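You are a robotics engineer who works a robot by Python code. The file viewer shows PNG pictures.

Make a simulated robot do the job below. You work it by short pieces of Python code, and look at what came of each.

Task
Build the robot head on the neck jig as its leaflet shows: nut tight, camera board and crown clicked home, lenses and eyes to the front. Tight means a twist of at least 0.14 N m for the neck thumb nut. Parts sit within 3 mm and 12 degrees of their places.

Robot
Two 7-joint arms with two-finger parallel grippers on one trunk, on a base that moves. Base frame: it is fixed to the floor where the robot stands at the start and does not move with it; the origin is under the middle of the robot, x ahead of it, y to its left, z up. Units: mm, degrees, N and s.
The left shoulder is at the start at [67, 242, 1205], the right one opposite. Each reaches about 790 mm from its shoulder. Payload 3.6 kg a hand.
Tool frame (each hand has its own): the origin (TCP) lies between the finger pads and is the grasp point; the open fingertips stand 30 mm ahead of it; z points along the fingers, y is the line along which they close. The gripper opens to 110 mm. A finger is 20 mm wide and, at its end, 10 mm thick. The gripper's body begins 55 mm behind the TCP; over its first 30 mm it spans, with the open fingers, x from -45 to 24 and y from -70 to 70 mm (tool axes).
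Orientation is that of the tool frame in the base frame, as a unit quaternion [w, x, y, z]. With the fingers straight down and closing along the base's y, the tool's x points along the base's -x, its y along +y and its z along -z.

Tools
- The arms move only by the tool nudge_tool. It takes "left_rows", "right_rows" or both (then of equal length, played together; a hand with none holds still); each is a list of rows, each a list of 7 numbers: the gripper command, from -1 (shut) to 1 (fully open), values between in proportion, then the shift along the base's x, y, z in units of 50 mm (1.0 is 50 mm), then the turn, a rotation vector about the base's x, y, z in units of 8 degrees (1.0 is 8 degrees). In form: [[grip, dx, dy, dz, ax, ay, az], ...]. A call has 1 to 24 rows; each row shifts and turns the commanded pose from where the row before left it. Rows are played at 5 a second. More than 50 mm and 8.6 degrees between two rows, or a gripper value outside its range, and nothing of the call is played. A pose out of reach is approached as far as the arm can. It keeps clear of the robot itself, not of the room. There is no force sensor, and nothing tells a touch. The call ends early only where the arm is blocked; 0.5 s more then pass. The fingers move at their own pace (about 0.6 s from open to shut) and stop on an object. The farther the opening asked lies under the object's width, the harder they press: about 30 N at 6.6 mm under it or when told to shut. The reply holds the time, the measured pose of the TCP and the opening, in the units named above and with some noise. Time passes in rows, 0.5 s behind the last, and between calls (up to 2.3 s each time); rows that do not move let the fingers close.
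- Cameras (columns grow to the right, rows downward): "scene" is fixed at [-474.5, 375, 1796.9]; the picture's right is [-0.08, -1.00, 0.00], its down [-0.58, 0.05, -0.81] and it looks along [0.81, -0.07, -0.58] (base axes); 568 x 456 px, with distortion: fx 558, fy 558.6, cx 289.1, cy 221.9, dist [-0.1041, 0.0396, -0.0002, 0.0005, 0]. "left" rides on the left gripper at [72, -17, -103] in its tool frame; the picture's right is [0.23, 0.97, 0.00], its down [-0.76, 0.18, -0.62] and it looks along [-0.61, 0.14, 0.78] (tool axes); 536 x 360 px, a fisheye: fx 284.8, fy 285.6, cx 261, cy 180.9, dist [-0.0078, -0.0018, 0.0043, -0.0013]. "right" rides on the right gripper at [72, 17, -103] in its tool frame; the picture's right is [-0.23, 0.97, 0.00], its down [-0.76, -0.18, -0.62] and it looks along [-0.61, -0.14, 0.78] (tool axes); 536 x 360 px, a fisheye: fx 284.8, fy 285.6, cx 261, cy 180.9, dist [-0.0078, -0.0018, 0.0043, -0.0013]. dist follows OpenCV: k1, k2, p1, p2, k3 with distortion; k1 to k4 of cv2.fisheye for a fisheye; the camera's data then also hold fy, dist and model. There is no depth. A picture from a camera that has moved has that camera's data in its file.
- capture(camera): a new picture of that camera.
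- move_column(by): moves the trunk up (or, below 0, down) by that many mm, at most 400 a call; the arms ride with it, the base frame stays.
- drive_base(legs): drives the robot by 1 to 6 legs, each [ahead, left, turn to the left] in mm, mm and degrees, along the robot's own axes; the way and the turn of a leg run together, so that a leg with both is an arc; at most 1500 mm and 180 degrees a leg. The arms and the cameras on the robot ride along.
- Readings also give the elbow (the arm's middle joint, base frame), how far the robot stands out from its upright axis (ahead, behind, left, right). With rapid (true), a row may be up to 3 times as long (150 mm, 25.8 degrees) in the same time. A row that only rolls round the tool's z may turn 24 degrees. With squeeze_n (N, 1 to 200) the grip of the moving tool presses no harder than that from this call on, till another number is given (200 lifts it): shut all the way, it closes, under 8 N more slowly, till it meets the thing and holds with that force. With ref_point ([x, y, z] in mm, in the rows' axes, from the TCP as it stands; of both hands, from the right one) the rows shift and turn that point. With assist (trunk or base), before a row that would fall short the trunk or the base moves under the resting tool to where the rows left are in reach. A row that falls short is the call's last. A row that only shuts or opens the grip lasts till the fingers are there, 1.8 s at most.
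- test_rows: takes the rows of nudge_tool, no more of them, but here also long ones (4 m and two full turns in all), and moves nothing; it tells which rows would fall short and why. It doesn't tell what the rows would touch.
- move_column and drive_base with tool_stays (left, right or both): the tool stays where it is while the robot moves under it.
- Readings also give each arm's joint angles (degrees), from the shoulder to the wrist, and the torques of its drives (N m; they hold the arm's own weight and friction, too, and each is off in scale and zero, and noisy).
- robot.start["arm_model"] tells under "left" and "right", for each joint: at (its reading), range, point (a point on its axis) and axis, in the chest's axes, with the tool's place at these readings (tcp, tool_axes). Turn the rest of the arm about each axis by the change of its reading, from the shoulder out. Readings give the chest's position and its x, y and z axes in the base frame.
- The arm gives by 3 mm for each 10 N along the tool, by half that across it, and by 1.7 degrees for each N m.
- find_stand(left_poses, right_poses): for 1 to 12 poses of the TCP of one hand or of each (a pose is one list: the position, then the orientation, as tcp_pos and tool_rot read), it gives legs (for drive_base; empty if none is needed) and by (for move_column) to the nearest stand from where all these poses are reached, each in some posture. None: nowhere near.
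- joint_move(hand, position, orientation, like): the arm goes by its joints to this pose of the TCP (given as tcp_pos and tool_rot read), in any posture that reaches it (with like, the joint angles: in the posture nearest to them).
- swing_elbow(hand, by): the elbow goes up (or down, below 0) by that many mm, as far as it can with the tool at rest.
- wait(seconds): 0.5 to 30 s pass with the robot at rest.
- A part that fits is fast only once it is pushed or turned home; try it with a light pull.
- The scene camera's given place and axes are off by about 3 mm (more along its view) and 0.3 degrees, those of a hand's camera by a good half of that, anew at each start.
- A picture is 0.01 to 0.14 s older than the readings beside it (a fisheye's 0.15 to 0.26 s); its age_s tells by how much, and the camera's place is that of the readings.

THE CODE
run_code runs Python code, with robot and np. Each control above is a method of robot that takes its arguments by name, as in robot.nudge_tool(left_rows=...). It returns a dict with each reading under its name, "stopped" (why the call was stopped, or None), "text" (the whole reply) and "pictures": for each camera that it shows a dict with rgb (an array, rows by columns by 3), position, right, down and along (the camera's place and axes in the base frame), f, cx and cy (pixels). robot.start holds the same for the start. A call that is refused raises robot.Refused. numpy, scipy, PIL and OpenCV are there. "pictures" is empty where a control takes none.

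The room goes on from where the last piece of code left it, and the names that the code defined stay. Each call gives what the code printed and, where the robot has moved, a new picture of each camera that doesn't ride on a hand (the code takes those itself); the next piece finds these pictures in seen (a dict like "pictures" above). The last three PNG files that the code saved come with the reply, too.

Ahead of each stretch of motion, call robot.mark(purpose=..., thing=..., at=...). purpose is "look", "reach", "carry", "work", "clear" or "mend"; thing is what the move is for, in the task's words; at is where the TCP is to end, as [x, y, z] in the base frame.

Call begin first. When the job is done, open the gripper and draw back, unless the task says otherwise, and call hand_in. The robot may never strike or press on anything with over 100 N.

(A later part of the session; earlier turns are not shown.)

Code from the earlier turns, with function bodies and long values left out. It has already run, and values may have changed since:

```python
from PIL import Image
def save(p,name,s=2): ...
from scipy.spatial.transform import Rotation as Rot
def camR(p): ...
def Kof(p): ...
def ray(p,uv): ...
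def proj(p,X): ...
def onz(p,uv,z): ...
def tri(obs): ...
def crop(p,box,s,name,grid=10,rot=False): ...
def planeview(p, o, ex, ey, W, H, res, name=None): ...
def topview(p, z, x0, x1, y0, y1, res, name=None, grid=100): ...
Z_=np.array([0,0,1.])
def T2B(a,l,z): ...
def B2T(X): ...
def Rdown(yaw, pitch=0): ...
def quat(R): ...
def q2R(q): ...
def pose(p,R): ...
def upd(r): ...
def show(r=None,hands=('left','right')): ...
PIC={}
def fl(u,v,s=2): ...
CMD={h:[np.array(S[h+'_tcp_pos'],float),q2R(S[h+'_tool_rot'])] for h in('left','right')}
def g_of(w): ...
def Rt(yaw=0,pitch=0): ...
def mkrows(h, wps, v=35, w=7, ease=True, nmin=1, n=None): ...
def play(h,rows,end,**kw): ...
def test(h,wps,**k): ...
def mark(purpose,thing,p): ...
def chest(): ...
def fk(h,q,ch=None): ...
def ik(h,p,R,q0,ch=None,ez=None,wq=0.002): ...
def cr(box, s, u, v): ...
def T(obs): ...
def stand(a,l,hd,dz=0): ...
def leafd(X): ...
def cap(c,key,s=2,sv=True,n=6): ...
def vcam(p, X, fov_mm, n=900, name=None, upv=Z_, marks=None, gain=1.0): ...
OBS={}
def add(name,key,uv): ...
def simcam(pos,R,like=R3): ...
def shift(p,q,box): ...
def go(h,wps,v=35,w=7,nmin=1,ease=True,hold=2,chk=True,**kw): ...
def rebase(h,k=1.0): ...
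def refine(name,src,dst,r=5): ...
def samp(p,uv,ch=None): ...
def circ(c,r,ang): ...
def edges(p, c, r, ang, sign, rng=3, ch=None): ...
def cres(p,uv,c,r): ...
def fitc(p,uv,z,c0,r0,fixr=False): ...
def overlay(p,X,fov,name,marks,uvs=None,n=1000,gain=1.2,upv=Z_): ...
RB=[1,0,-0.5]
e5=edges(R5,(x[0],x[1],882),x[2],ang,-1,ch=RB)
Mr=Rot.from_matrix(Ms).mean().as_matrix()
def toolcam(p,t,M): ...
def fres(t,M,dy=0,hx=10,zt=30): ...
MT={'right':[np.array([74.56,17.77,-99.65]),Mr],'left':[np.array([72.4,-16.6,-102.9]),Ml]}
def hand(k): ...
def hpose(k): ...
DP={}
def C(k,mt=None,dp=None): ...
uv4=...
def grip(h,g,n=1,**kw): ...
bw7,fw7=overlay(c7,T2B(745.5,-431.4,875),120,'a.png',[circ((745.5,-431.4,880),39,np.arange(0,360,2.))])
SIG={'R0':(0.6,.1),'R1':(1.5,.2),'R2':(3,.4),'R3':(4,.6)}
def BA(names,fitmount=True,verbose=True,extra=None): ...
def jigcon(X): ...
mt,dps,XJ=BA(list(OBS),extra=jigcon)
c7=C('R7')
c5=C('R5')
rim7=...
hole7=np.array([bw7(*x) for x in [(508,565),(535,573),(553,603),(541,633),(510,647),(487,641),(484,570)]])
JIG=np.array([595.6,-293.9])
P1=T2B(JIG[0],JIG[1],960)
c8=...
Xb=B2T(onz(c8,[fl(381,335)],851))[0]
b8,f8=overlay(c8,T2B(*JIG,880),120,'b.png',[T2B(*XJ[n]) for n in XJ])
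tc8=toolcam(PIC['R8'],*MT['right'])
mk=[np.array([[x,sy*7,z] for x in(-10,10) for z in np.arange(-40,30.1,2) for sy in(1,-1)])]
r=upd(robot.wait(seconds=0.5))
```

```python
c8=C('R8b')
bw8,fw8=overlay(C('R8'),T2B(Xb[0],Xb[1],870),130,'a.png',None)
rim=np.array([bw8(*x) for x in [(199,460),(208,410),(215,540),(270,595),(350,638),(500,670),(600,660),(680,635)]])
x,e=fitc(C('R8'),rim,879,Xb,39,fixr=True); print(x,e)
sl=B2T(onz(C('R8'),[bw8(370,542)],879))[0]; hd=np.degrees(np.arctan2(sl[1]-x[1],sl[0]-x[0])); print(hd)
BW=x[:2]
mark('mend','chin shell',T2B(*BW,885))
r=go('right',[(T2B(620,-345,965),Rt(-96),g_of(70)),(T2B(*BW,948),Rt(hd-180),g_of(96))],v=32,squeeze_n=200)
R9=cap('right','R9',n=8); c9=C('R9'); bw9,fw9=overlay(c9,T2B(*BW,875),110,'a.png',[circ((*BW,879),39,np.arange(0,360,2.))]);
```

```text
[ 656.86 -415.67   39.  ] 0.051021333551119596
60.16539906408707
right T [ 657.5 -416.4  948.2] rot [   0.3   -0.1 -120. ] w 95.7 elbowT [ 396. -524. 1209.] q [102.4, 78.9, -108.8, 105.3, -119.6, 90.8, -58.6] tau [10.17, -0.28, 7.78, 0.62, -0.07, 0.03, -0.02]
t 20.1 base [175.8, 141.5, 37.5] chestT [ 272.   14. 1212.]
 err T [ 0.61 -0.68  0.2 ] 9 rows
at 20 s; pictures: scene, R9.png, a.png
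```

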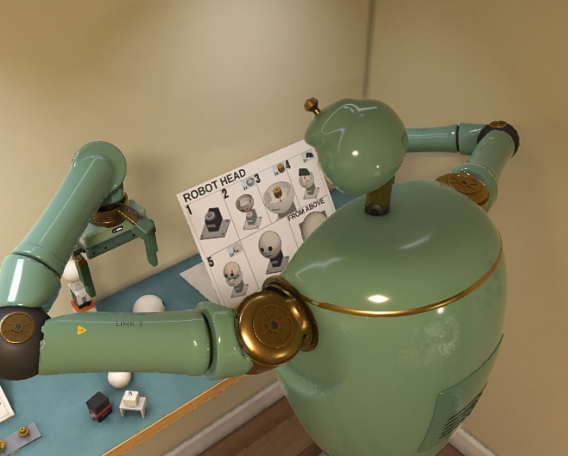

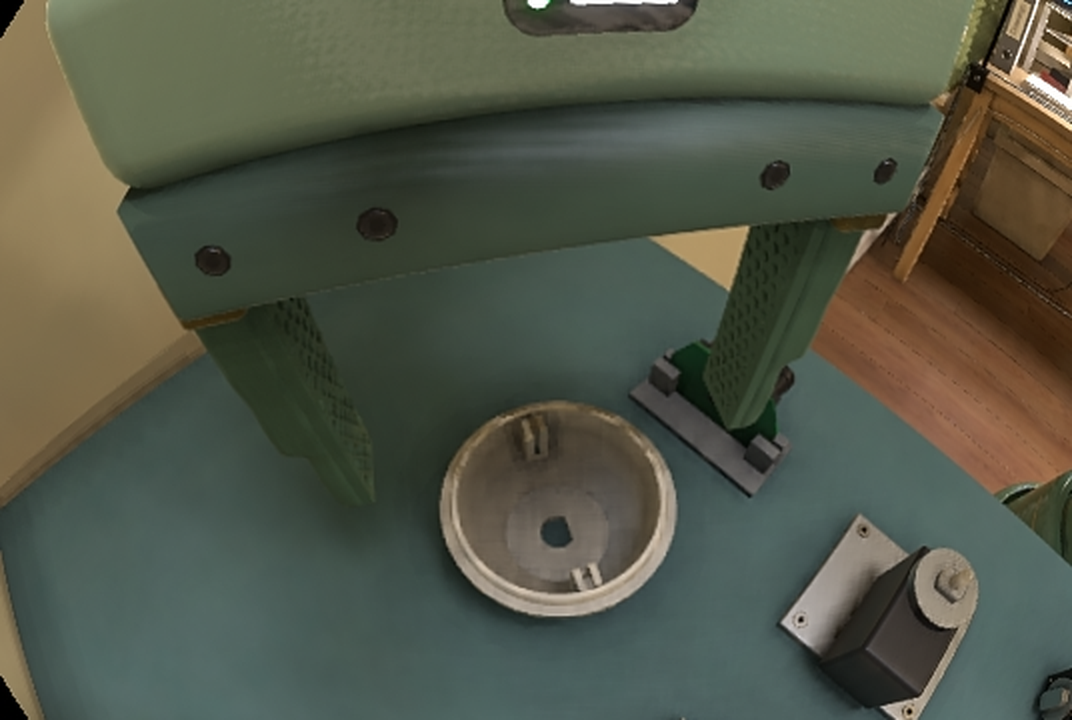

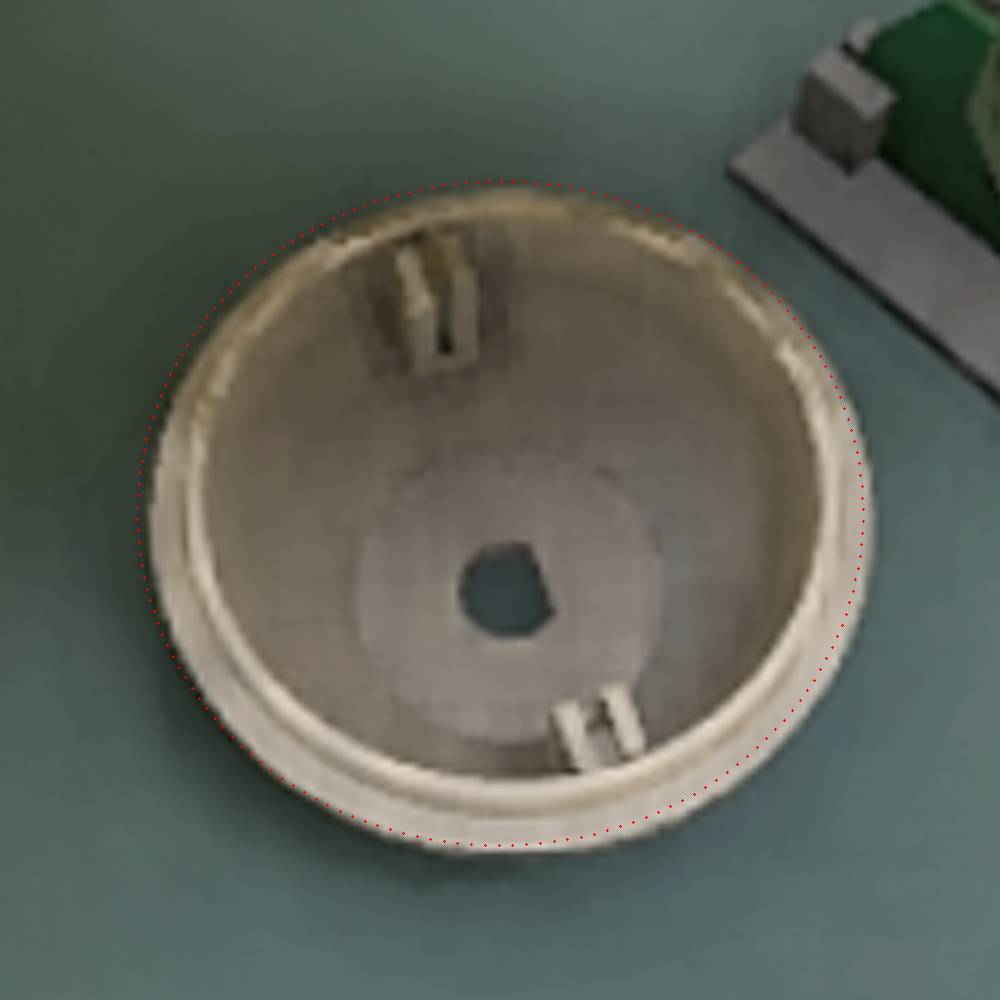

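```python
ang=np.arange(0,360,5.)
e9=edges(c9,(656,-415,879),39,ang,-1,ch=RB,rng=4); x,e=fitc(c9,e9,879,BW,39); print(x,e)
e9=edges(c9,(x[0],x[1],879),39,ang,-1,ch=RB,rng=2)
for z in (878,879,880): x,e=fitc(c9,e9,z,BW,39); print(z,x,e)
x,e=fitc(c9,e9,878.7,BW,39); BW=x[:2]
pn=B2T(onz(c9,[bw9(592,697),bw9(613,755)],879)); pf=B2T(onz(c9,[bw9(443,305),bw9(432,255)],879))
d=pf.mean(0)-pn.mean(0); hd=np.degrees(np.arctan2(d[1],d[0])); print('slot heading',hd,pn,pf)
fl_=B2T(onz(c9,[bw9(531,547),bw9(554,612)],851)); d=fl_[0]-fl_[1]; print('flat',np.degrees(np.arctan2(d[1],d[0])))
b9,f9=overlay(c9,T2B(*JIG,880),120,'b.png',[T2B(*XJ[n]) for n in XJ]);
bb9,fb9=overlay(c9,T2B(578,-415,868),100,'c.png',None,gain=1.7);
```

```text
[ 656.78 -414.03   38.7 ] 0.10226691902182239
878 [ 656.42 -414.34   38.95] 0.09400185948920736
879 [ 656.73 -414.02   38.72] 0.09374885886017736
880 [ 657.04 -413.71   38.49] 0.09349526346391812
slot heading -115.32412737709532 [[ 666.52 -391.99  879.  ]
 [ 669.3  -386.22  879.  ]] [[ 646.05 -436.25  879.  ]
 [ 642.47 -441.93  879.  ]]
flat -116.03017770483714
at 20 s; pictures: b.png, c.png
```

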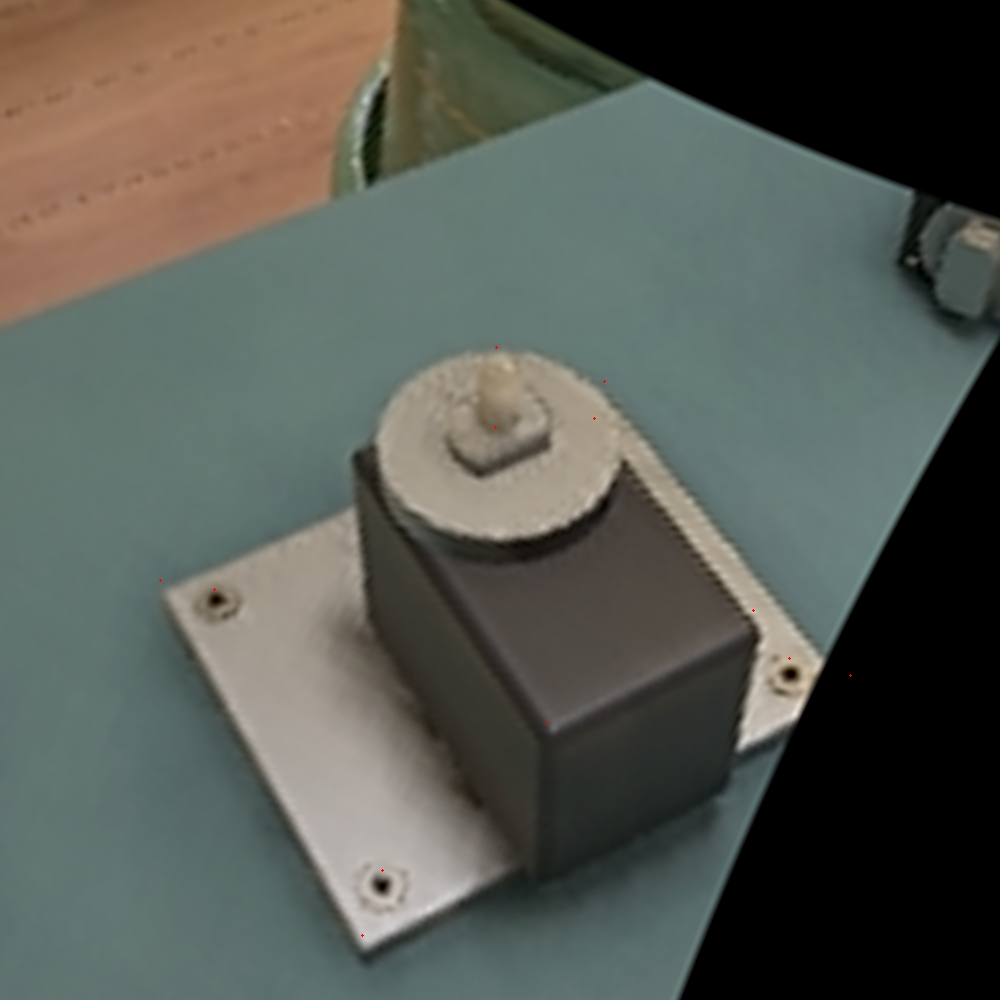

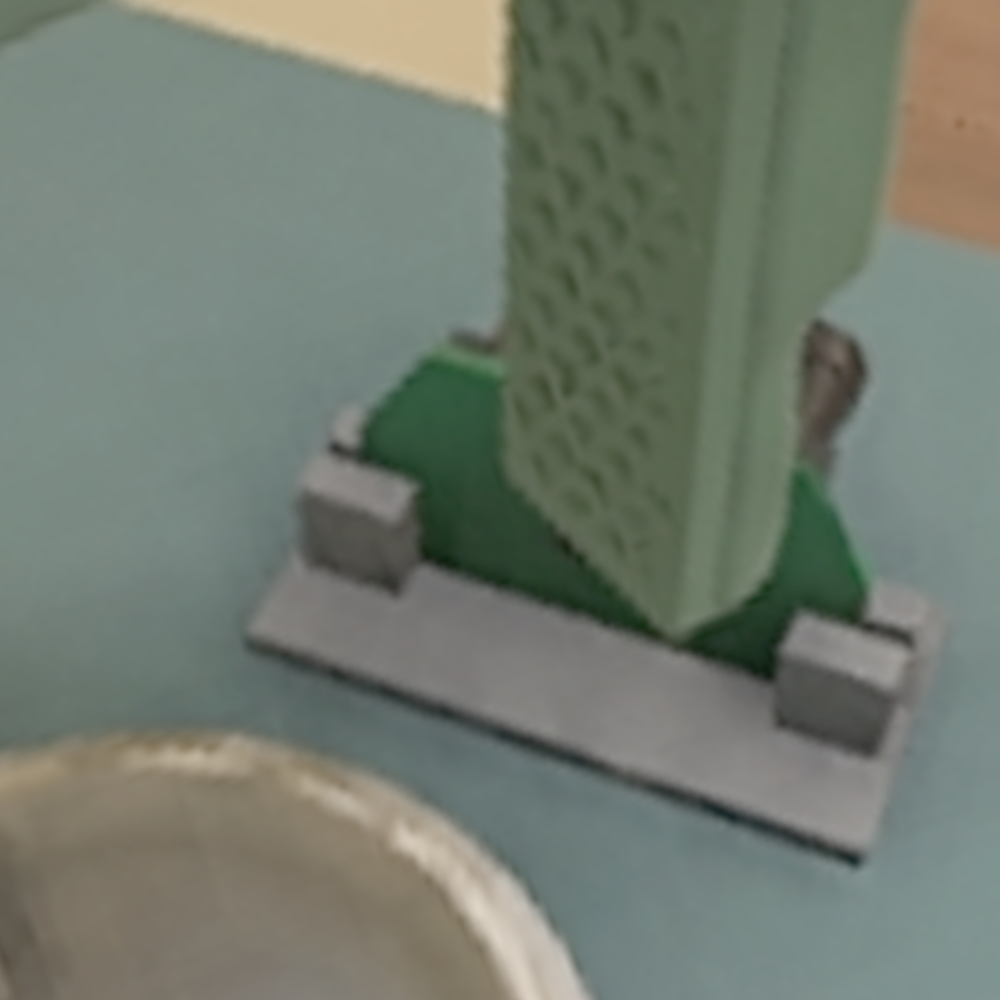

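```python
for n,u in [('sFR',(216,600)),('sBR',(381,885)),('sBL',(790,675)),('cFR',(161,594)),('cBR',(365,948)),('horn',(499,446)),('vBR',(548,735)),('vBL',(760,632))]: add(n,'R9',b9(*u))
for n,u in [('sBL',(373,828)),('sFL',(735,735)),('cBL',(343,885)),('cFL',(789,768)),('horn',(495,450)),('vBL',(242,640)),('vBR',(190,431))]: add(n,'R8',b8(*u))
SIG.update({'R8':(.7,.1),'R9':(.7,.1),'R4b':(.5,.1)})
mt,dps,XJ=BA(list(OBS),extra=jigcon)
print(np.mean([XJ[n] for n in('sBL','sBR','sFR','sFL')],0))
G2=T2B(*BW,885)
mark('mend','chin shell',G2)
r=go('right',[(T2B(*BW,915),Rt(hd),g_of(92)),(G2,Rt(hd),g_of(90))],v=22,hold=0)
r=grip('right',-1,squeeze_n=8)
RA=cap('right','R10',n=6,sv=False)
r=go('right',[(G2+6*Z_,Rt(hd))],hold=2); RBp=cap('right','R11',n=6,sv=False)
r=upd(robot.wait(seconds=1.0)); show(r,('right',)); RC=cap('right','R12',n=6,sv=False)
ims=[vcam(toolcam(p,*MT['right']),np.array([0,0,12.]),110,600,None,upv=np.array([0,0,-1.]),gain=1.2)[2] for p in (RA,RBp,RC)]
Image.fromarray(np.hstack(ims)).save('a.png')
for a_,b_ in ((RA,RBp),(RBp,RC)): print(shift(a_,b_,(220,130,300,200)))
```

```text
mount [  74.53   17.16 -100.07   -0.07    0.1    -0.25] sd [0.38 0.37 0.62 0.11 0.13 0.13] rms 0.5333100618276898
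R0 [0.13 0.06 0.16] [ 0.02 -0.05  0.  ]
R1 [-0.52  0.52 -0.73] [ 0.01  0.11 -0.01]
R2 [-2.05  0.43 -0.39] [ 0.05 -0.03 -0.03]
R3 [-1.62 -2.03 -1.9 ] [ 0.01  0.19 -0.05]
R4b [ 0.23 -0.35 -0.28] [-0.01 -0.02 -0.01]
R8 [0.09 0.49 0.13] [ 0.04  0.01 -0.03]
R9 [-0.42  0.04  0.44] [0.01 0.04 0.05]
sBL [ 619.34 -264.71  852.38] [0.54 0.52 0.99]
sBR [ 619.27 -324.56  852.39] [0.5  0.46 0.99]
sFR [ 571.59 -324.67  852.42] [0.51 0.47 0.99]
sFL [ 571.46 -264.84  852.41] [0.57 0.52 0.99]
cBL [ 624.79 -258.91  851.39] [0.55 0.54 1.01]
cBR [ 625.   -330.13  851.41] [0.5  0.46 1.01]
cFR [ 566.   -330.33  851.39] [0.51 0.47 1.  ]
cFL [ 565.48 -259.21  851.35] [0.59 0.53 1.01]
vBL [ 628.64 -281.35  886.74] [0.51 0.47 0.9 ]
vBR [ 628.9  -307.94  887.02] [0.49 0.44 0.9 ]
horn [ 595.65 -294.74  891.91] [0.48 0.44 0.88]
stud [ 595.59 -294.61  905.66] [0.5  0.46 0.97]
lfBR [ 673.61 -333.92  852.43] [0.83 0.6  1.54]
[ 595.42 -294.69  852.4 ]
right T [ 656.5 -413.1  885.2] rot [  -0.1    0.2 -115.5] w 89.4 elbowT [ 412. -518. 1189.] q [93.5, 75.5, -110.4, 101.5, -118.4, 78.8, -57.6] tau [9.56, 1.66, 7.08, 0.75, 0.03, 0.04, 0.0]
t 21.7 base [175.8, 141.5, 37.5] chestT [ 272.   14. 1212.]
 err T [-0.13  1.04  0.2 ] 4 rows
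right T [ 656.6 -413.3  885.3] rot [   0.    -0.3 -115.1] w 76.7 elbowT [ 412. -518. 1189.] q [93.5, 75.5, -110.4, 101.7, -118.7, 78.8, -57.7] tau [9.96, 0.97, 6.72, 0.48, -0.03, 0.07, -0.11]
t 23.1 base [175.8, 141.5, 37.5] chestT [ 272.   14. 1212.]
right T [ 657.9 -413.6  890.4] rot [   0.    -0.3 -115.1] w 76.7 elbowT [ 408. -518. 1195.] q [94.1, 75.9, -110.1, 102.1, -118.9, 79.9, -58.1] tau [10.5, 0.32, 7.59, 0.3, 0.03, 0.04, -0.08]
t 23.8 base [175.8, 141.5, 37.5] chestT [ 272.   14. 1212.]
 err T [ 1.24  0.55 -0.6 ] 3 rows
right T [ 658.2 -413.6  890.7] rot [   0.    -0.3 -115.1] w 76.7 elbowT [ 408. -518. 1195.] q [94.2, 75.8, -110.1, 102.1, -118.9, 80.0, -58.2] tau [10.09, 0.94, 7.48, 0.78, 0.01, -0.02, -0.05]
t 24.8 base [175.8, 141.5, 37.5] chestT [ 272.   14. 1212.]
(array([-0.04, -0.25], dtype=float32), 0.9805561293836441)
(array([0.  , 0.14], dtype=float32), 0.9950828304783365)
at 25 s; pictures: scene, a.png
```

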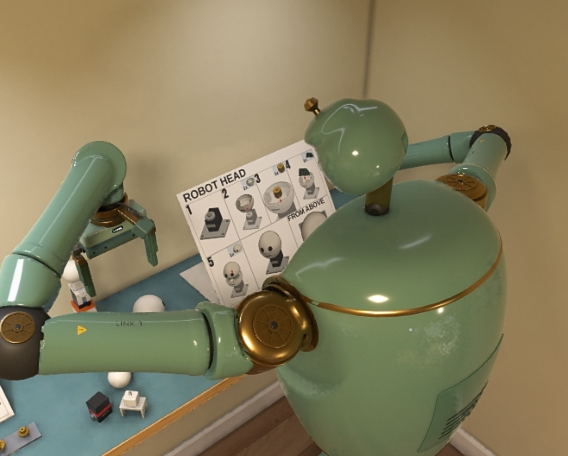

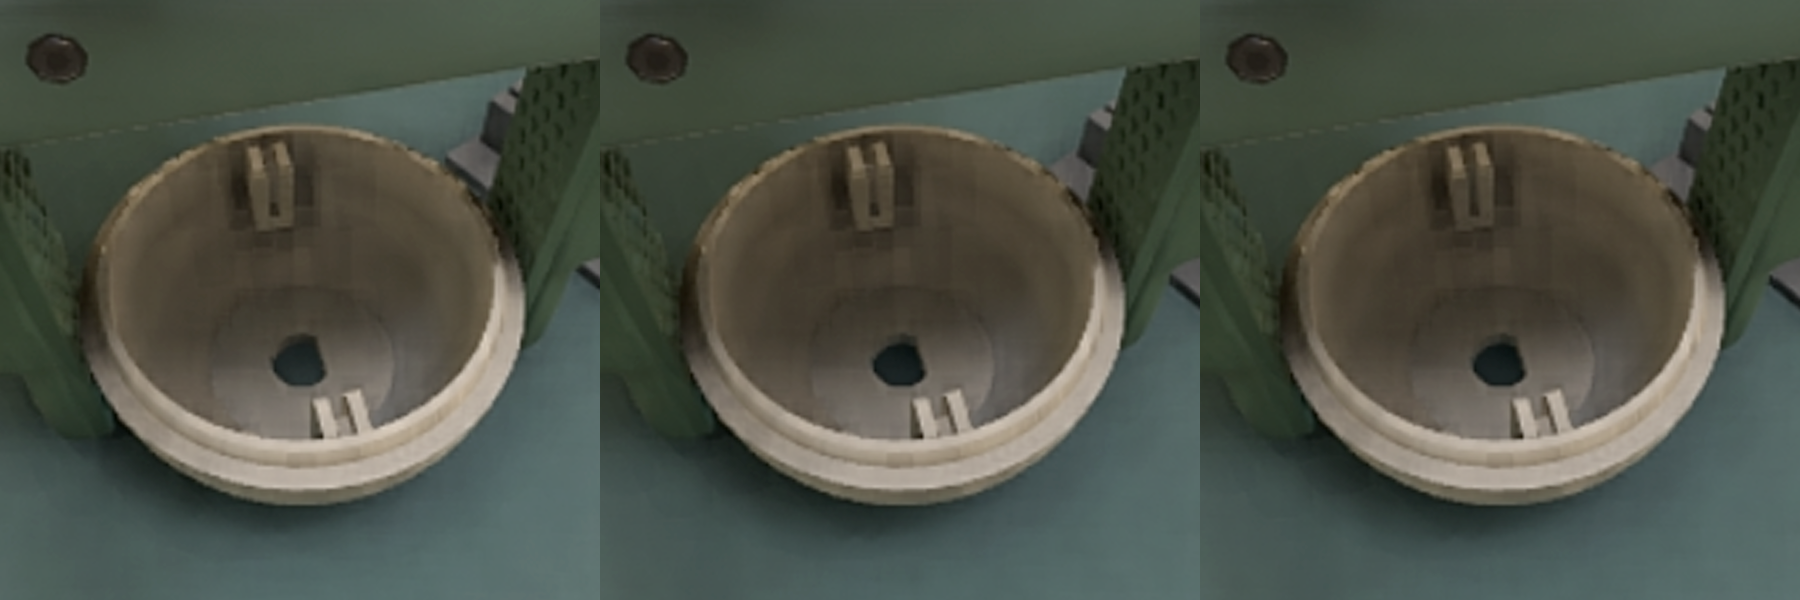

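```python
MT['right']=mt
JIG=np.array([595.5,-294.7]); ZH=891.9
P1=T2B(*JIG,949)
mark('carry','chin shell',T2B(*JIG,929))
r=go('right',[(T2B(655,-410,925),Rt(-155)),(T2B(645,-385,950),Rt(-200)),(T2B(615,-330,955),Rt(-242)),(P1,Rt(-270+hd+115.4))],v=25,w=8)
if r:
    R13=cap('right','R13',n=8); c13=C('R13')
    bw13,fw13=overlay(c13,T2B(*JIG,925),110,'a.png',[T2B(*JIG,905.7),circ((*JIG,892),6,np.arange(0,360,20.))]+[T2B(*XJ[n]) for n in XJ]);
    print(shift(RC,R13,(220,130,300,200)))
```

```text
right T [ 595.8 -295.   949.6] rot [ 0.2  0.2 90. ] w 76.7 elbowT [ 416. -516. 1194.] q [88.9, 74.5, -96.2, 128.2, -129.6, 96.4, 117.1] tau [9.66, 1.22, 6.79, 1.05, 0.01, 0.11, -0.11]
t 29.6 base [175.8, 141.5, 37.5] chestT [ 272.   15. 1213.]
 err T [ 0.27 -0.35  0.6 ] 23 rows
Traceback (most recent call last):
  File "code36", line 10, in <module>
    print(shift(RC,R13,(220,130,300,200)))
          ~~~~~^^^^^^^^^^^^^^^^^^^^^^^^^^
  File "code20", line 7, in shift
    wm=np.eye(2,3,dtype=np.float32); cc,wm=cv2.findTransformECC(a,b,wm,cv2.MOTION_TRANSLATION,(3,100,1e-6)); return wm[:,2],cc
                                           ~~~~~~~~~~~~~~~~~~~~^^^^^^^^^^^^^^^^^^^^^^^^^^^^^^^^^^^^^^^^^^^^
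cv2.error: OpenCV(4.12.0) /io/opencv/modules/video/src/ecc.cpp:589: error: (-7:Iterations do not converge) The algorithm stopped before its convergence. The correlation is going to be minimized. Images may be uncorrelated or non-overlapped in function 'findTransformECC'
at 30 s; pictures: scene, R13.png, a.png
```

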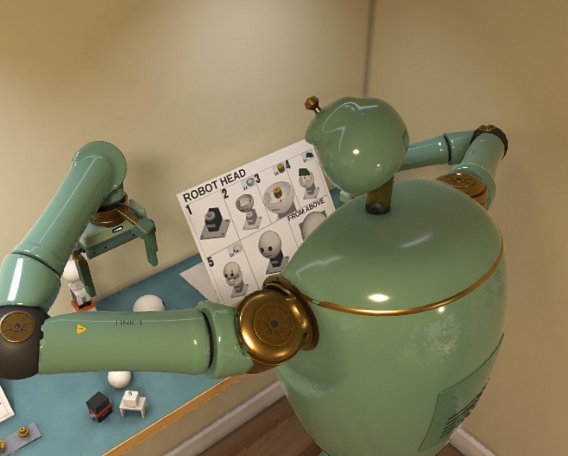

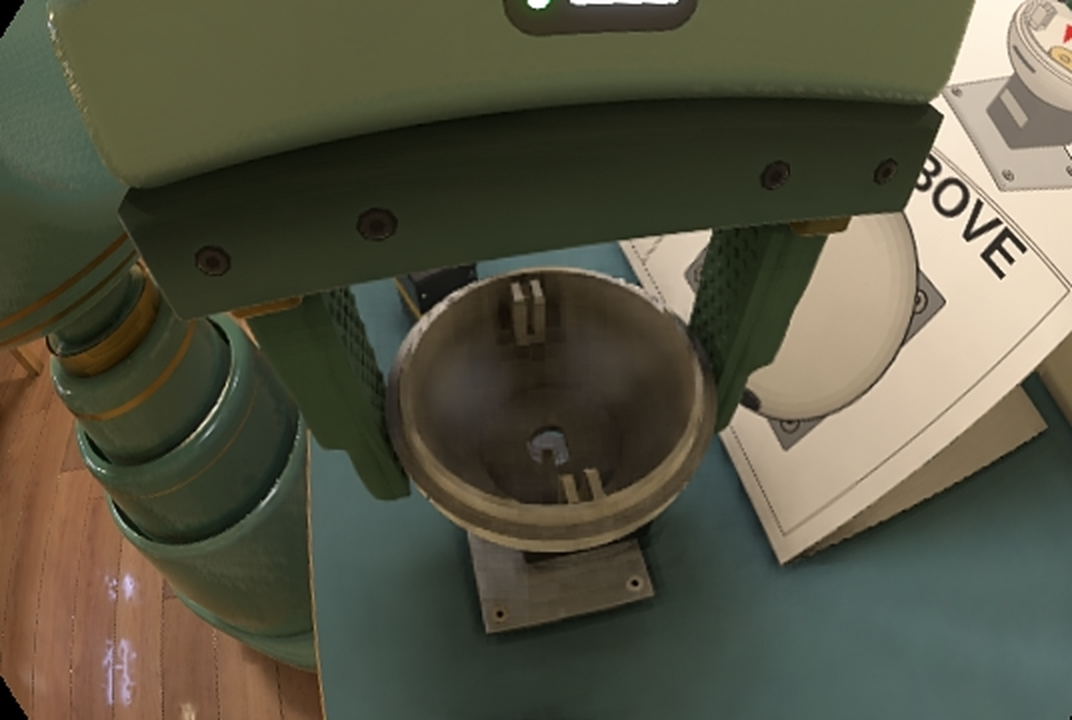

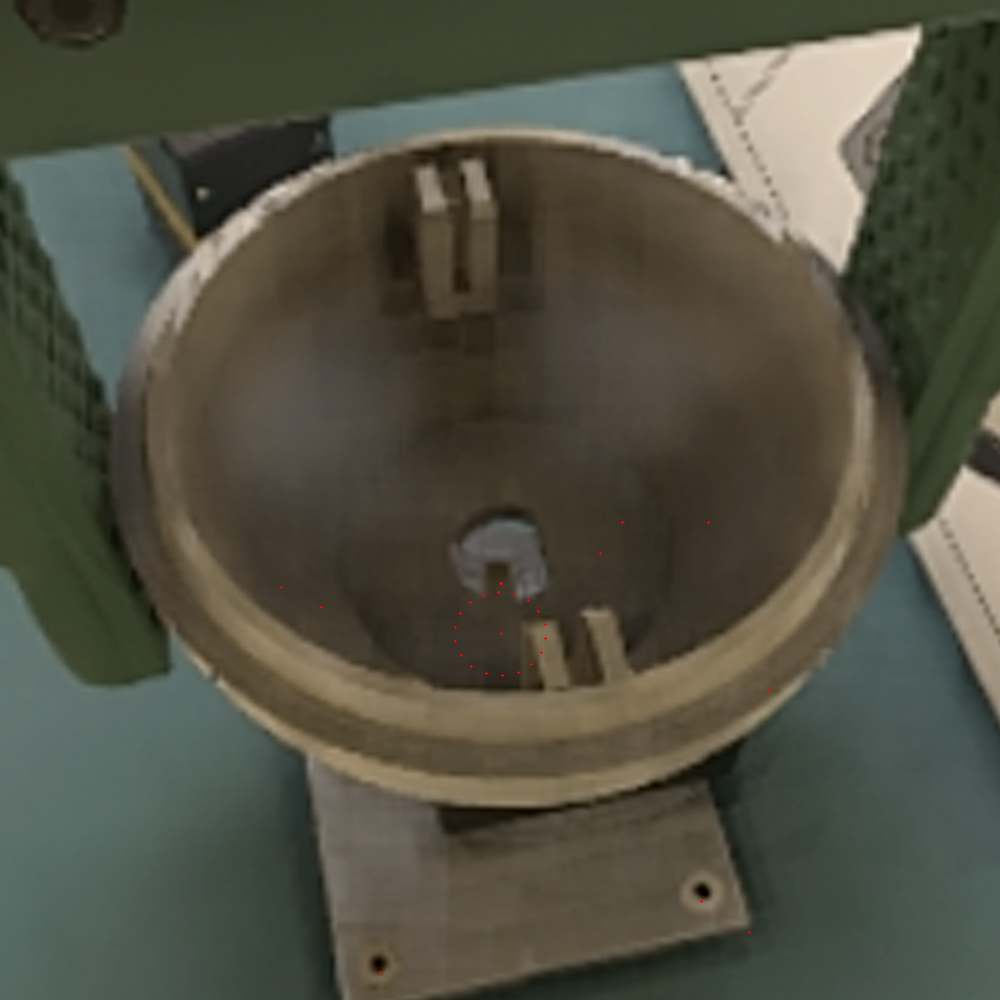

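```python
add('sFR','R13',bw13(379,963)); add('sBR','R13',bw13(703,891)); add('cBR','R13',bw13(750,926))
SIG['R13']=(.7,.1)
mt,dps,XJ=BA(list(OBS),extra=jigcon,verbose=False); MT['right']=mt; DP.update(dps); print(mt[0],B2T(dps['R13'][:3]),dps['R13'][3:])
JC=np.mean([XJ[n] for n in('sBL','sBR','sFR','sFL')],0); print(JC,XJ['horn'],XJ['stud'])
c13=C('R13'); print('tcp',B2T(c13['tcp']))
bk,fw=overlay(c13,T2B(*JIG,912),30,'a.png',[T2B(*JC[:2],905.7),circ((*JC[:2],905.7),2.5,np.arange(0,360,20.)),circ((*JC[:2],912.8),6.2,np.arange(0,360,10.)),circ((*JC[:2],915.8),6.2,np.arange(0,360,10.))],gain=1.8,n=800)
overlay(c13,T2B(*JIG,925),110,'b.png',[circ((*JC[:2],943),38.8,np.arange(0,360,2.))]+[T2B(JC[0],JC[1]+s,943) for s in np.arange(-35,36,1.)],gain=1.6);
```

```text
[  74.61   17.14 -100.19] [-0.18 -0.54 -0.53] [-0.01 -0.    0.01]
[ 595.45 -294.43  852.82] [ 595.67 -294.52  892.24] [ 595.61 -294.39  905.96]
tcp [ 595.75 -296.03  948.57]
at 30 s; pictures: a.png, b.png
```

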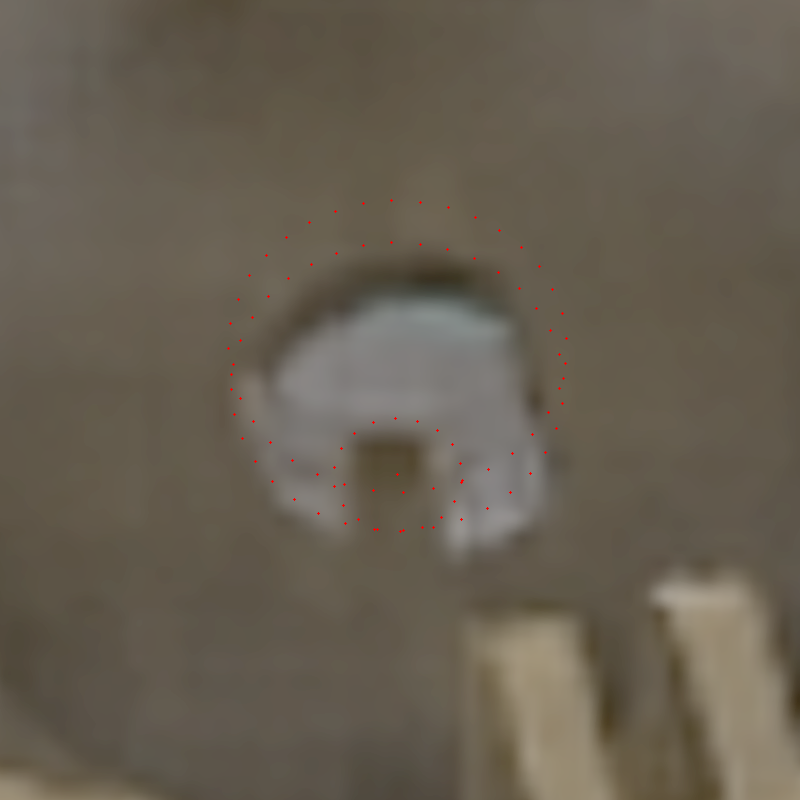

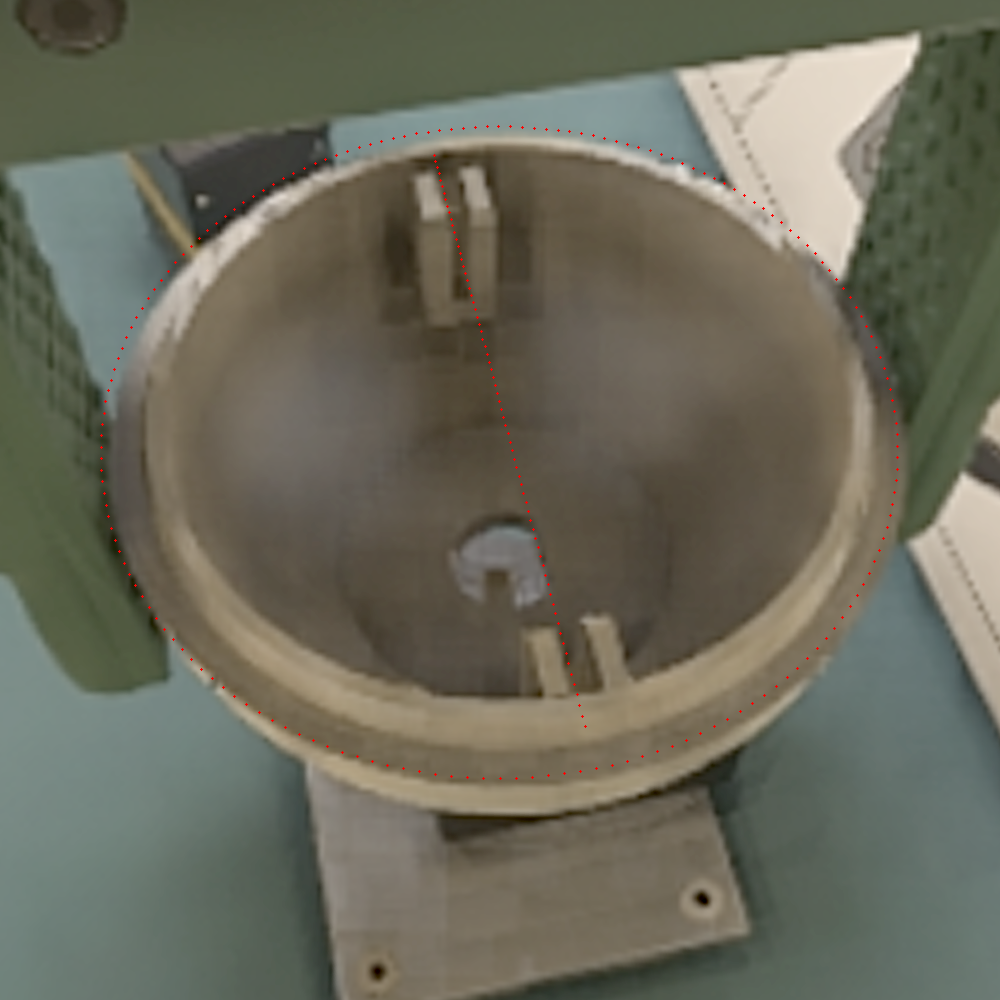

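```python
def rel(h,da,dl,dz,dyaw=0): return (CMD[h][0]+T2B(da,dl,dz),Rot.from_euler('z',dyaw,degrees=True).as_matrix()@CMD[h][1])
r=go('right',[rel('right',-0.4,1.6,-4),rel('right',-0.4,1.6,-14)],v=6)
R14=cap('right','R14',n=10,sv=False); c14=C('R14')
bw14,fw14=overlay(c14,T2B(*JIG,905),120,'b.png',[T2B(*XJ[n]) for n in XJ],gain=1.6);
bk,fw=overlay(c14,T2B(*JIG,899),30,'a.png',[circ((*JC[:2],905.7),2.5,np.arange(0,360,20.)),circ((*JC[:2],895),6,np.arange(0,360,10.))],gain=1.8,n=800)
```

```text
right T [ 595.1 -294.8  935.6] rot [ 0.3  0.2 90.1] w 76.7 elbowT [ 416. -512. 1192.] q [86.9, 73.9, -96.8, 127.7, -130.7, 94.3, 118.4] tau [9.22, 2.51, 6.89, 1.54, 0.03, 0.0, -0.02]
t 30.9 base [175.8, 141.5, 37.5] chestT [ 272.   15. 1213.]
 err T [-0.01 -1.7   0.6 ] 6 rows
at 31 s; pictures: scene, b.png, a.png
```

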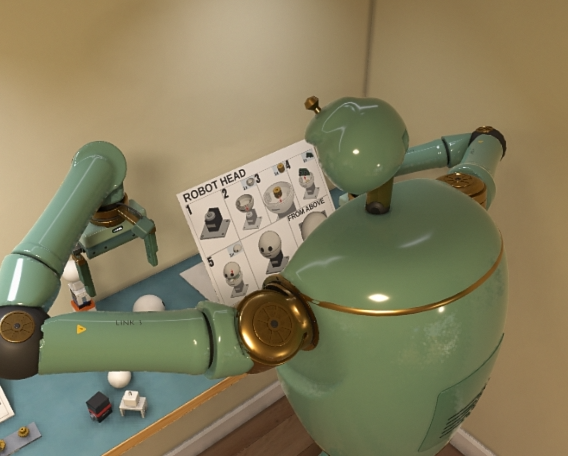

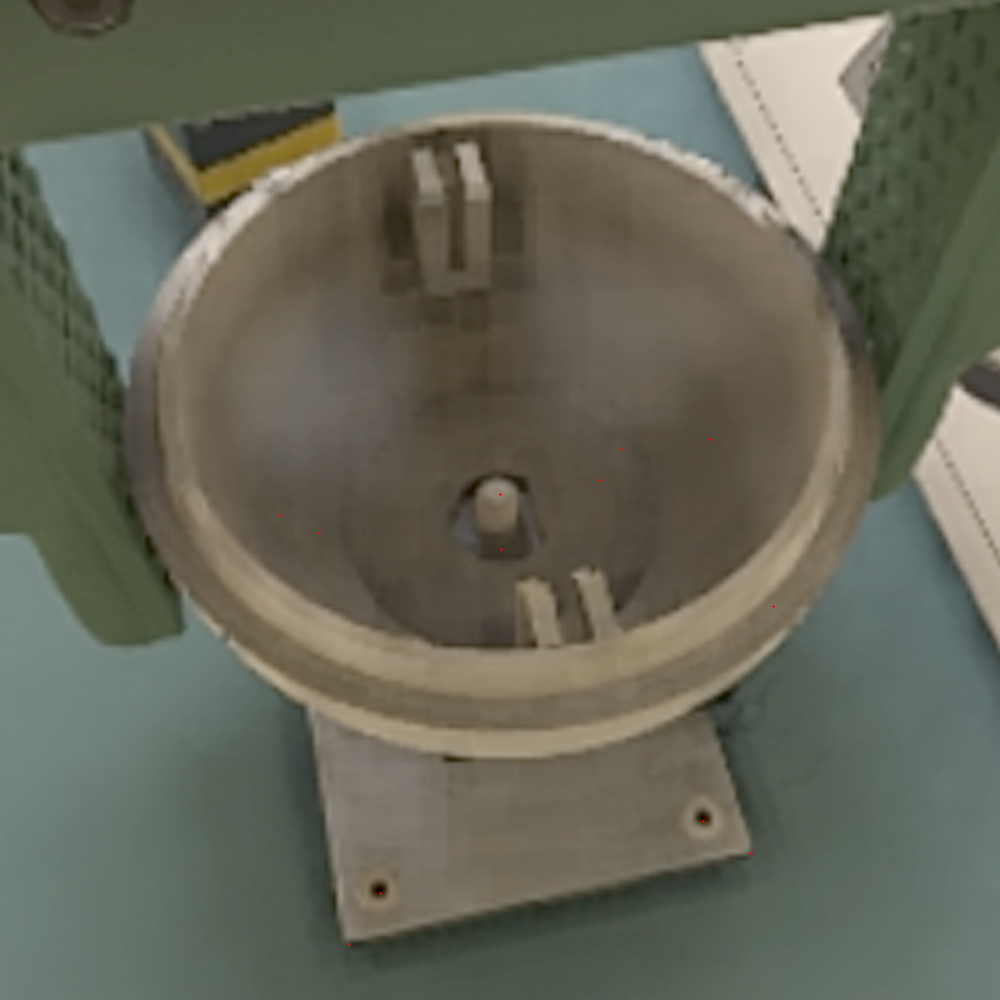

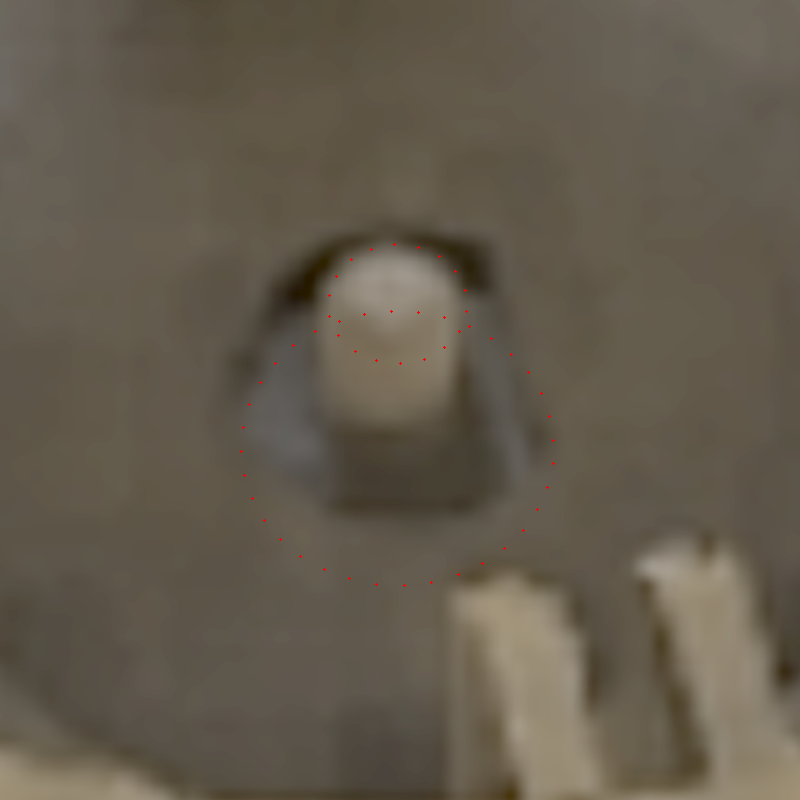

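```python
r=go('right',[rel('right',0,0.5,-2),rel('right',0,0.5,-7.3)],v=3)
R15=cap('right','R15',n=10,sv=False); c15=C('R15')
bw15,fw15=overlay(c15,T2B(*JIG,900),120,'b.png',[T2B(*XJ[n]) for n in XJ],gain=1.6);
bk,fw=overlay(c15,T2B(*JIG,897),30,'a.png',[circ((*JC[:2],905.7),2.5,np.arange(0,360,20.)),circ((*JC[:2],895),6,np.arange(0,360,10.))],gain=1.8,n=800)
print(shift(R14,R15,(255,180,285,222)),shift(R14,R15,(200,85,330,125)))
```

```text
right T [ 595.5 -292.5  929.4] rot [ 0.3  0.  90.1] w 76.8 elbowT [ 420. -512. 1184.] q [86.0, 73.5, -97.0, 127.3, -131.1, 93.4, 119.0] tau [7.72, 1.14, 5.9, 0.87, -0.16, -0.3, -0.04]
t 32.2 base [175.8, 141.5, 37.5] chestT [ 271.   15. 1213.]
 err T [0.41 0.09 1.7 ] 6 rows
(array([-0.12,  1.71], dtype=float32), 0.9659200249635116) (array([-0.16,  0.93], dtype=float32), 0.9751034315982117)
at 32 s; pictures: scene, b.png, a.png
```

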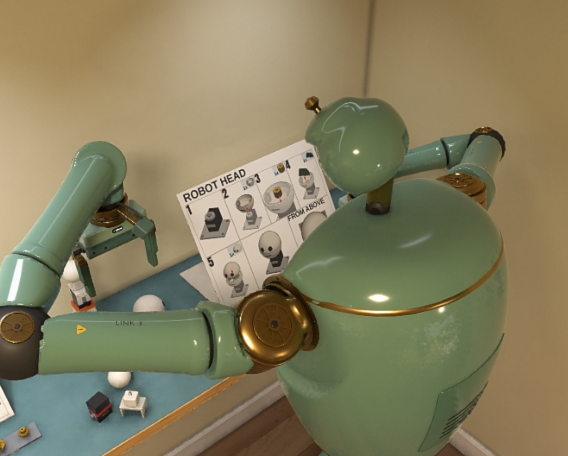

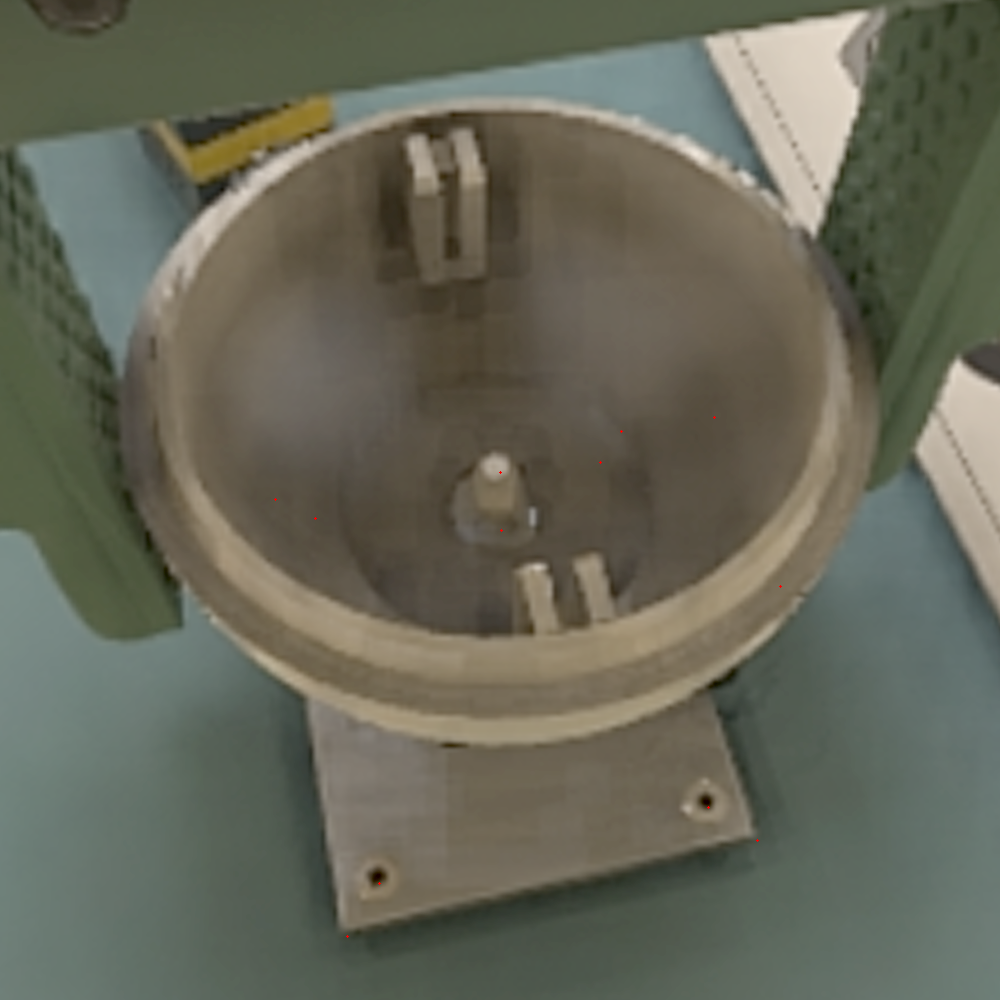

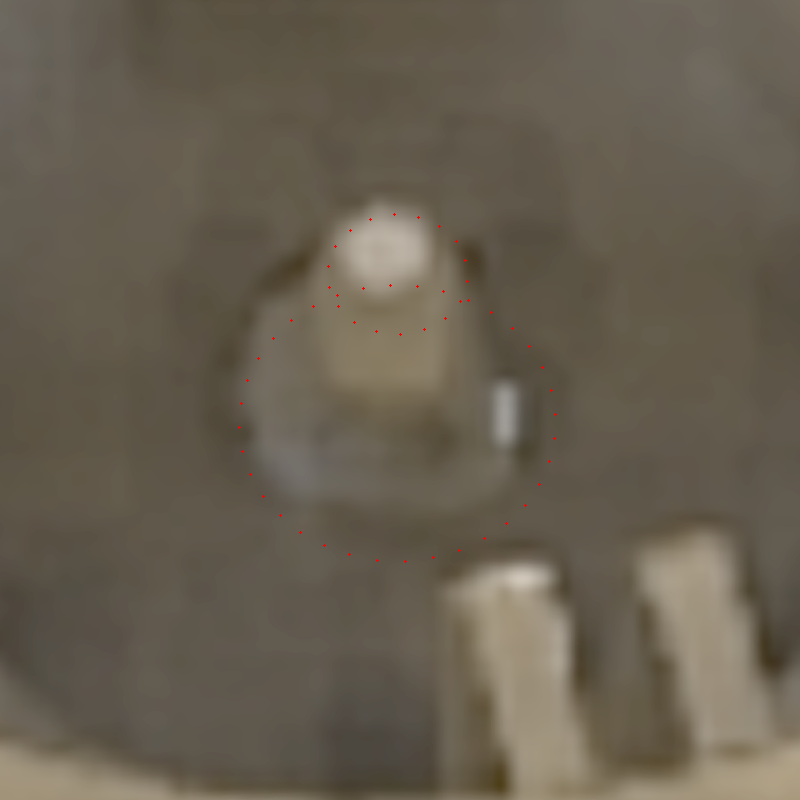

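```python
mark('clear','chin shell',T2B(*JIG,975))
r=grip('right',g_of(92),squeeze_n=200)
R16=cap('right','R16',n=10,sv=False); c16=C('R16')
bw16,fw16=overlay(c16,T2B(*JIG,900),120,'b.png',[T2B(*XJ[n]) for n in XJ],gain=1.6);
print(shift(R15,R16,(255,180,285,222)),shift(R15,R16,(200,85,330,125)),shift(R15,R16,(200,25,300,70)))
ch=stand(215,40,24)
for yw in (-270,-200,-120,-30,0):
    print(yw,ik('right',T2B(589,2,875),Rt(yw),[110,60,-110,110,-116,90,-100-yw*0.9-27],ch=ch,ez=1200))
```

```text
right T [ 595.4 -292.5  927.4] rot [ 0.2  0.1 90.2] w 91.4 elbowT [ 422. -513. 1186.] q [85.8, 73.3, -97.1, 127.2, -131.3, 93.2, 119.2] tau [9.04, 2.27, 6.9, 1.65, -0.02, 0.0, -0.05]
t 32.8 base [175.8, 141.5, 37.5] chestT [ 272.   15. 1213.]
(array([0.99, 1.71], dtype=float32), 0.9721220587817279) (array([1.02, 0.7 ], dtype=float32), 0.9865284740244676) (array([0.87, 0.07], dtype=float32), 0.9912438191236567)
-270 (array([  89.83,   49.45, -112.06,  130.37, -135.9 ,   86.07,  172.  ]), np.float64(4.841580869296334), array([ 663.3 , -263.26, 1164.15]))
-200 (array([ 100.39,   44.6 , -125.37,  131.62, -133.26,   75.77,  114.17]), np.float64(0.00012011321673730178), array([ 674.02, -239.47, 1200.  ]))
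-120 (array([ 100.39,   44.59, -125.38,  131.64, -133.28,   75.78,   34.2 ]), np.float64(0.00010994581432173261), array([ 674.03, -239.45, 1200.  ]))
-30 (array([ 100.39,   44.62, -125.39,  131.65, -133.29,   75.78,  -55.81]), np.float64(9.843724154483518e-05), array([ 673.99, -239.59, 1200.  ]))
0 (array([ 100.39,   44.62, -125.39,  131.65, -133.28,   75.78,  -85.82]), np.float64(9.458223410815183e-05), array([ 673.98, -239.63, 1200.  ]))
at 33 s; pictures: scene, b.png
```

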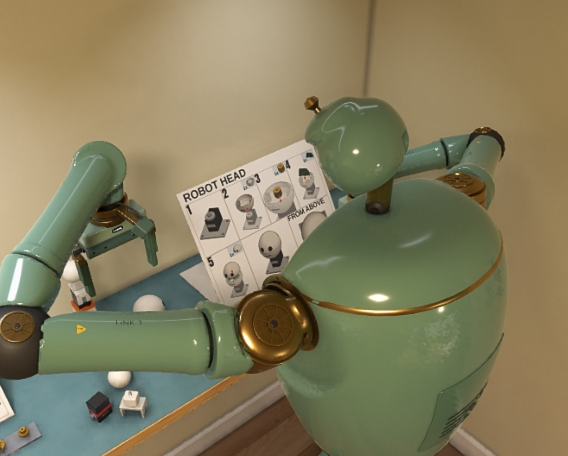

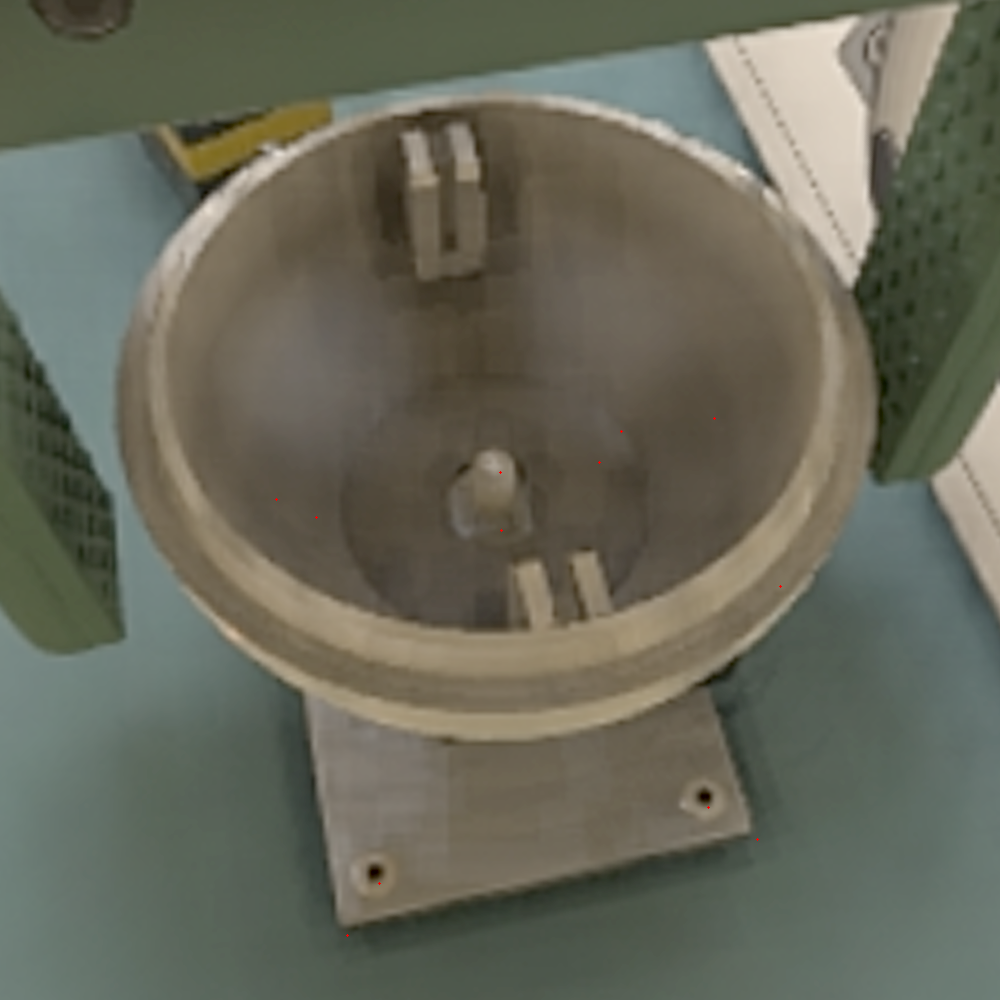

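```python
add('sFR','R16',bw16(375,873)); add('sBR','R16',bw16(705,797)); add('cBR','R16',bw16(750,832)); add('cFR','R16',bw16(341,924)); SIG['R16']=(.7,.1)
mt,dps,XJ=BA(list(OBS),extra=jigcon,verbose=False); MT['right']=mt; DP.update(dps); print(mt[0],B2T(dps['R16'][:3]),dps['R16'][3:])
JC=np.mean([XJ[n] for n in('sBL','sBR','sFR','sFL')],0); print(JC,XJ['horn'],XJ['stud'])
c16=C('R16')
rim=np.array([bw16(*x) for x in [(117,410),(125,345),(150,280),(127,480),(160,550),(877,400),(868,335),(845,275),(868,475),(835,550),(500,714),(400,703),(600,700),(300,668),(720,655)]])
for z in (921,922,923,924,925): print(z,fitc(c16,rim,z,JC,39))
# wall corner
for k,pts in [('S0',[(371,20),(358.5,170)]),('R4b',None)]:
    if pts: 
        p=PIC[k]; d=B2T(ray(p,pts)); o=B2T(p['position']); print(k,o,d[:,1]/d[:,0])
crop(PIC['R2'],(0,150,140,300),6,'a.png',10)
print('nut',B2T(tri([(C('R1'),fl(560,702)),(C('L0'),(269.5,108.5)),(C('R0'),(485,60.5)),(C('L1'),fl(938,686))])[0]),tri([(C('R1'),fl(560,702)),(C('L0'),(269.5,108.5)),(C('R0'),(485,60.5)),(C('L1'),fl(938,686))])[1])
```

```text
[  74.69   17.1  -100.34] [ 0.25 -0.92 -0.31] [-0.01 -0.02  0.03]
[ 595.37 -294.2   853.12] [ 595.56 -294.3   892.51] [ 595.5  -294.17  906.21]
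921 (array([ 596.75, -290.21,   40.39]), np.float64(0.09151121292151032))
922 (array([ 596.59, -290.94,   40.01]), np.float64(0.09066524110414065))
923 (array([ 596.43, -291.67,   39.63]), np.float64(0.08981906015701924))
924 (array([ 596.26, -292.4 ,   39.26]), np.float64(0.08897267847950019))
925 (array([ 596.1 , -293.12,   38.88]), np.float64(0.08812609501823232))
S0 [-165.49  581.71 1796.9 ] [-1.14 -1.13]
nut [585.03   3.87 860.75] [array([-0.4, -0.1]), array([-0.3,  0.1]), array([0.4, 0.3]), array([ 0.6, -0.3])]
at 33 s; pictures: a.png
```

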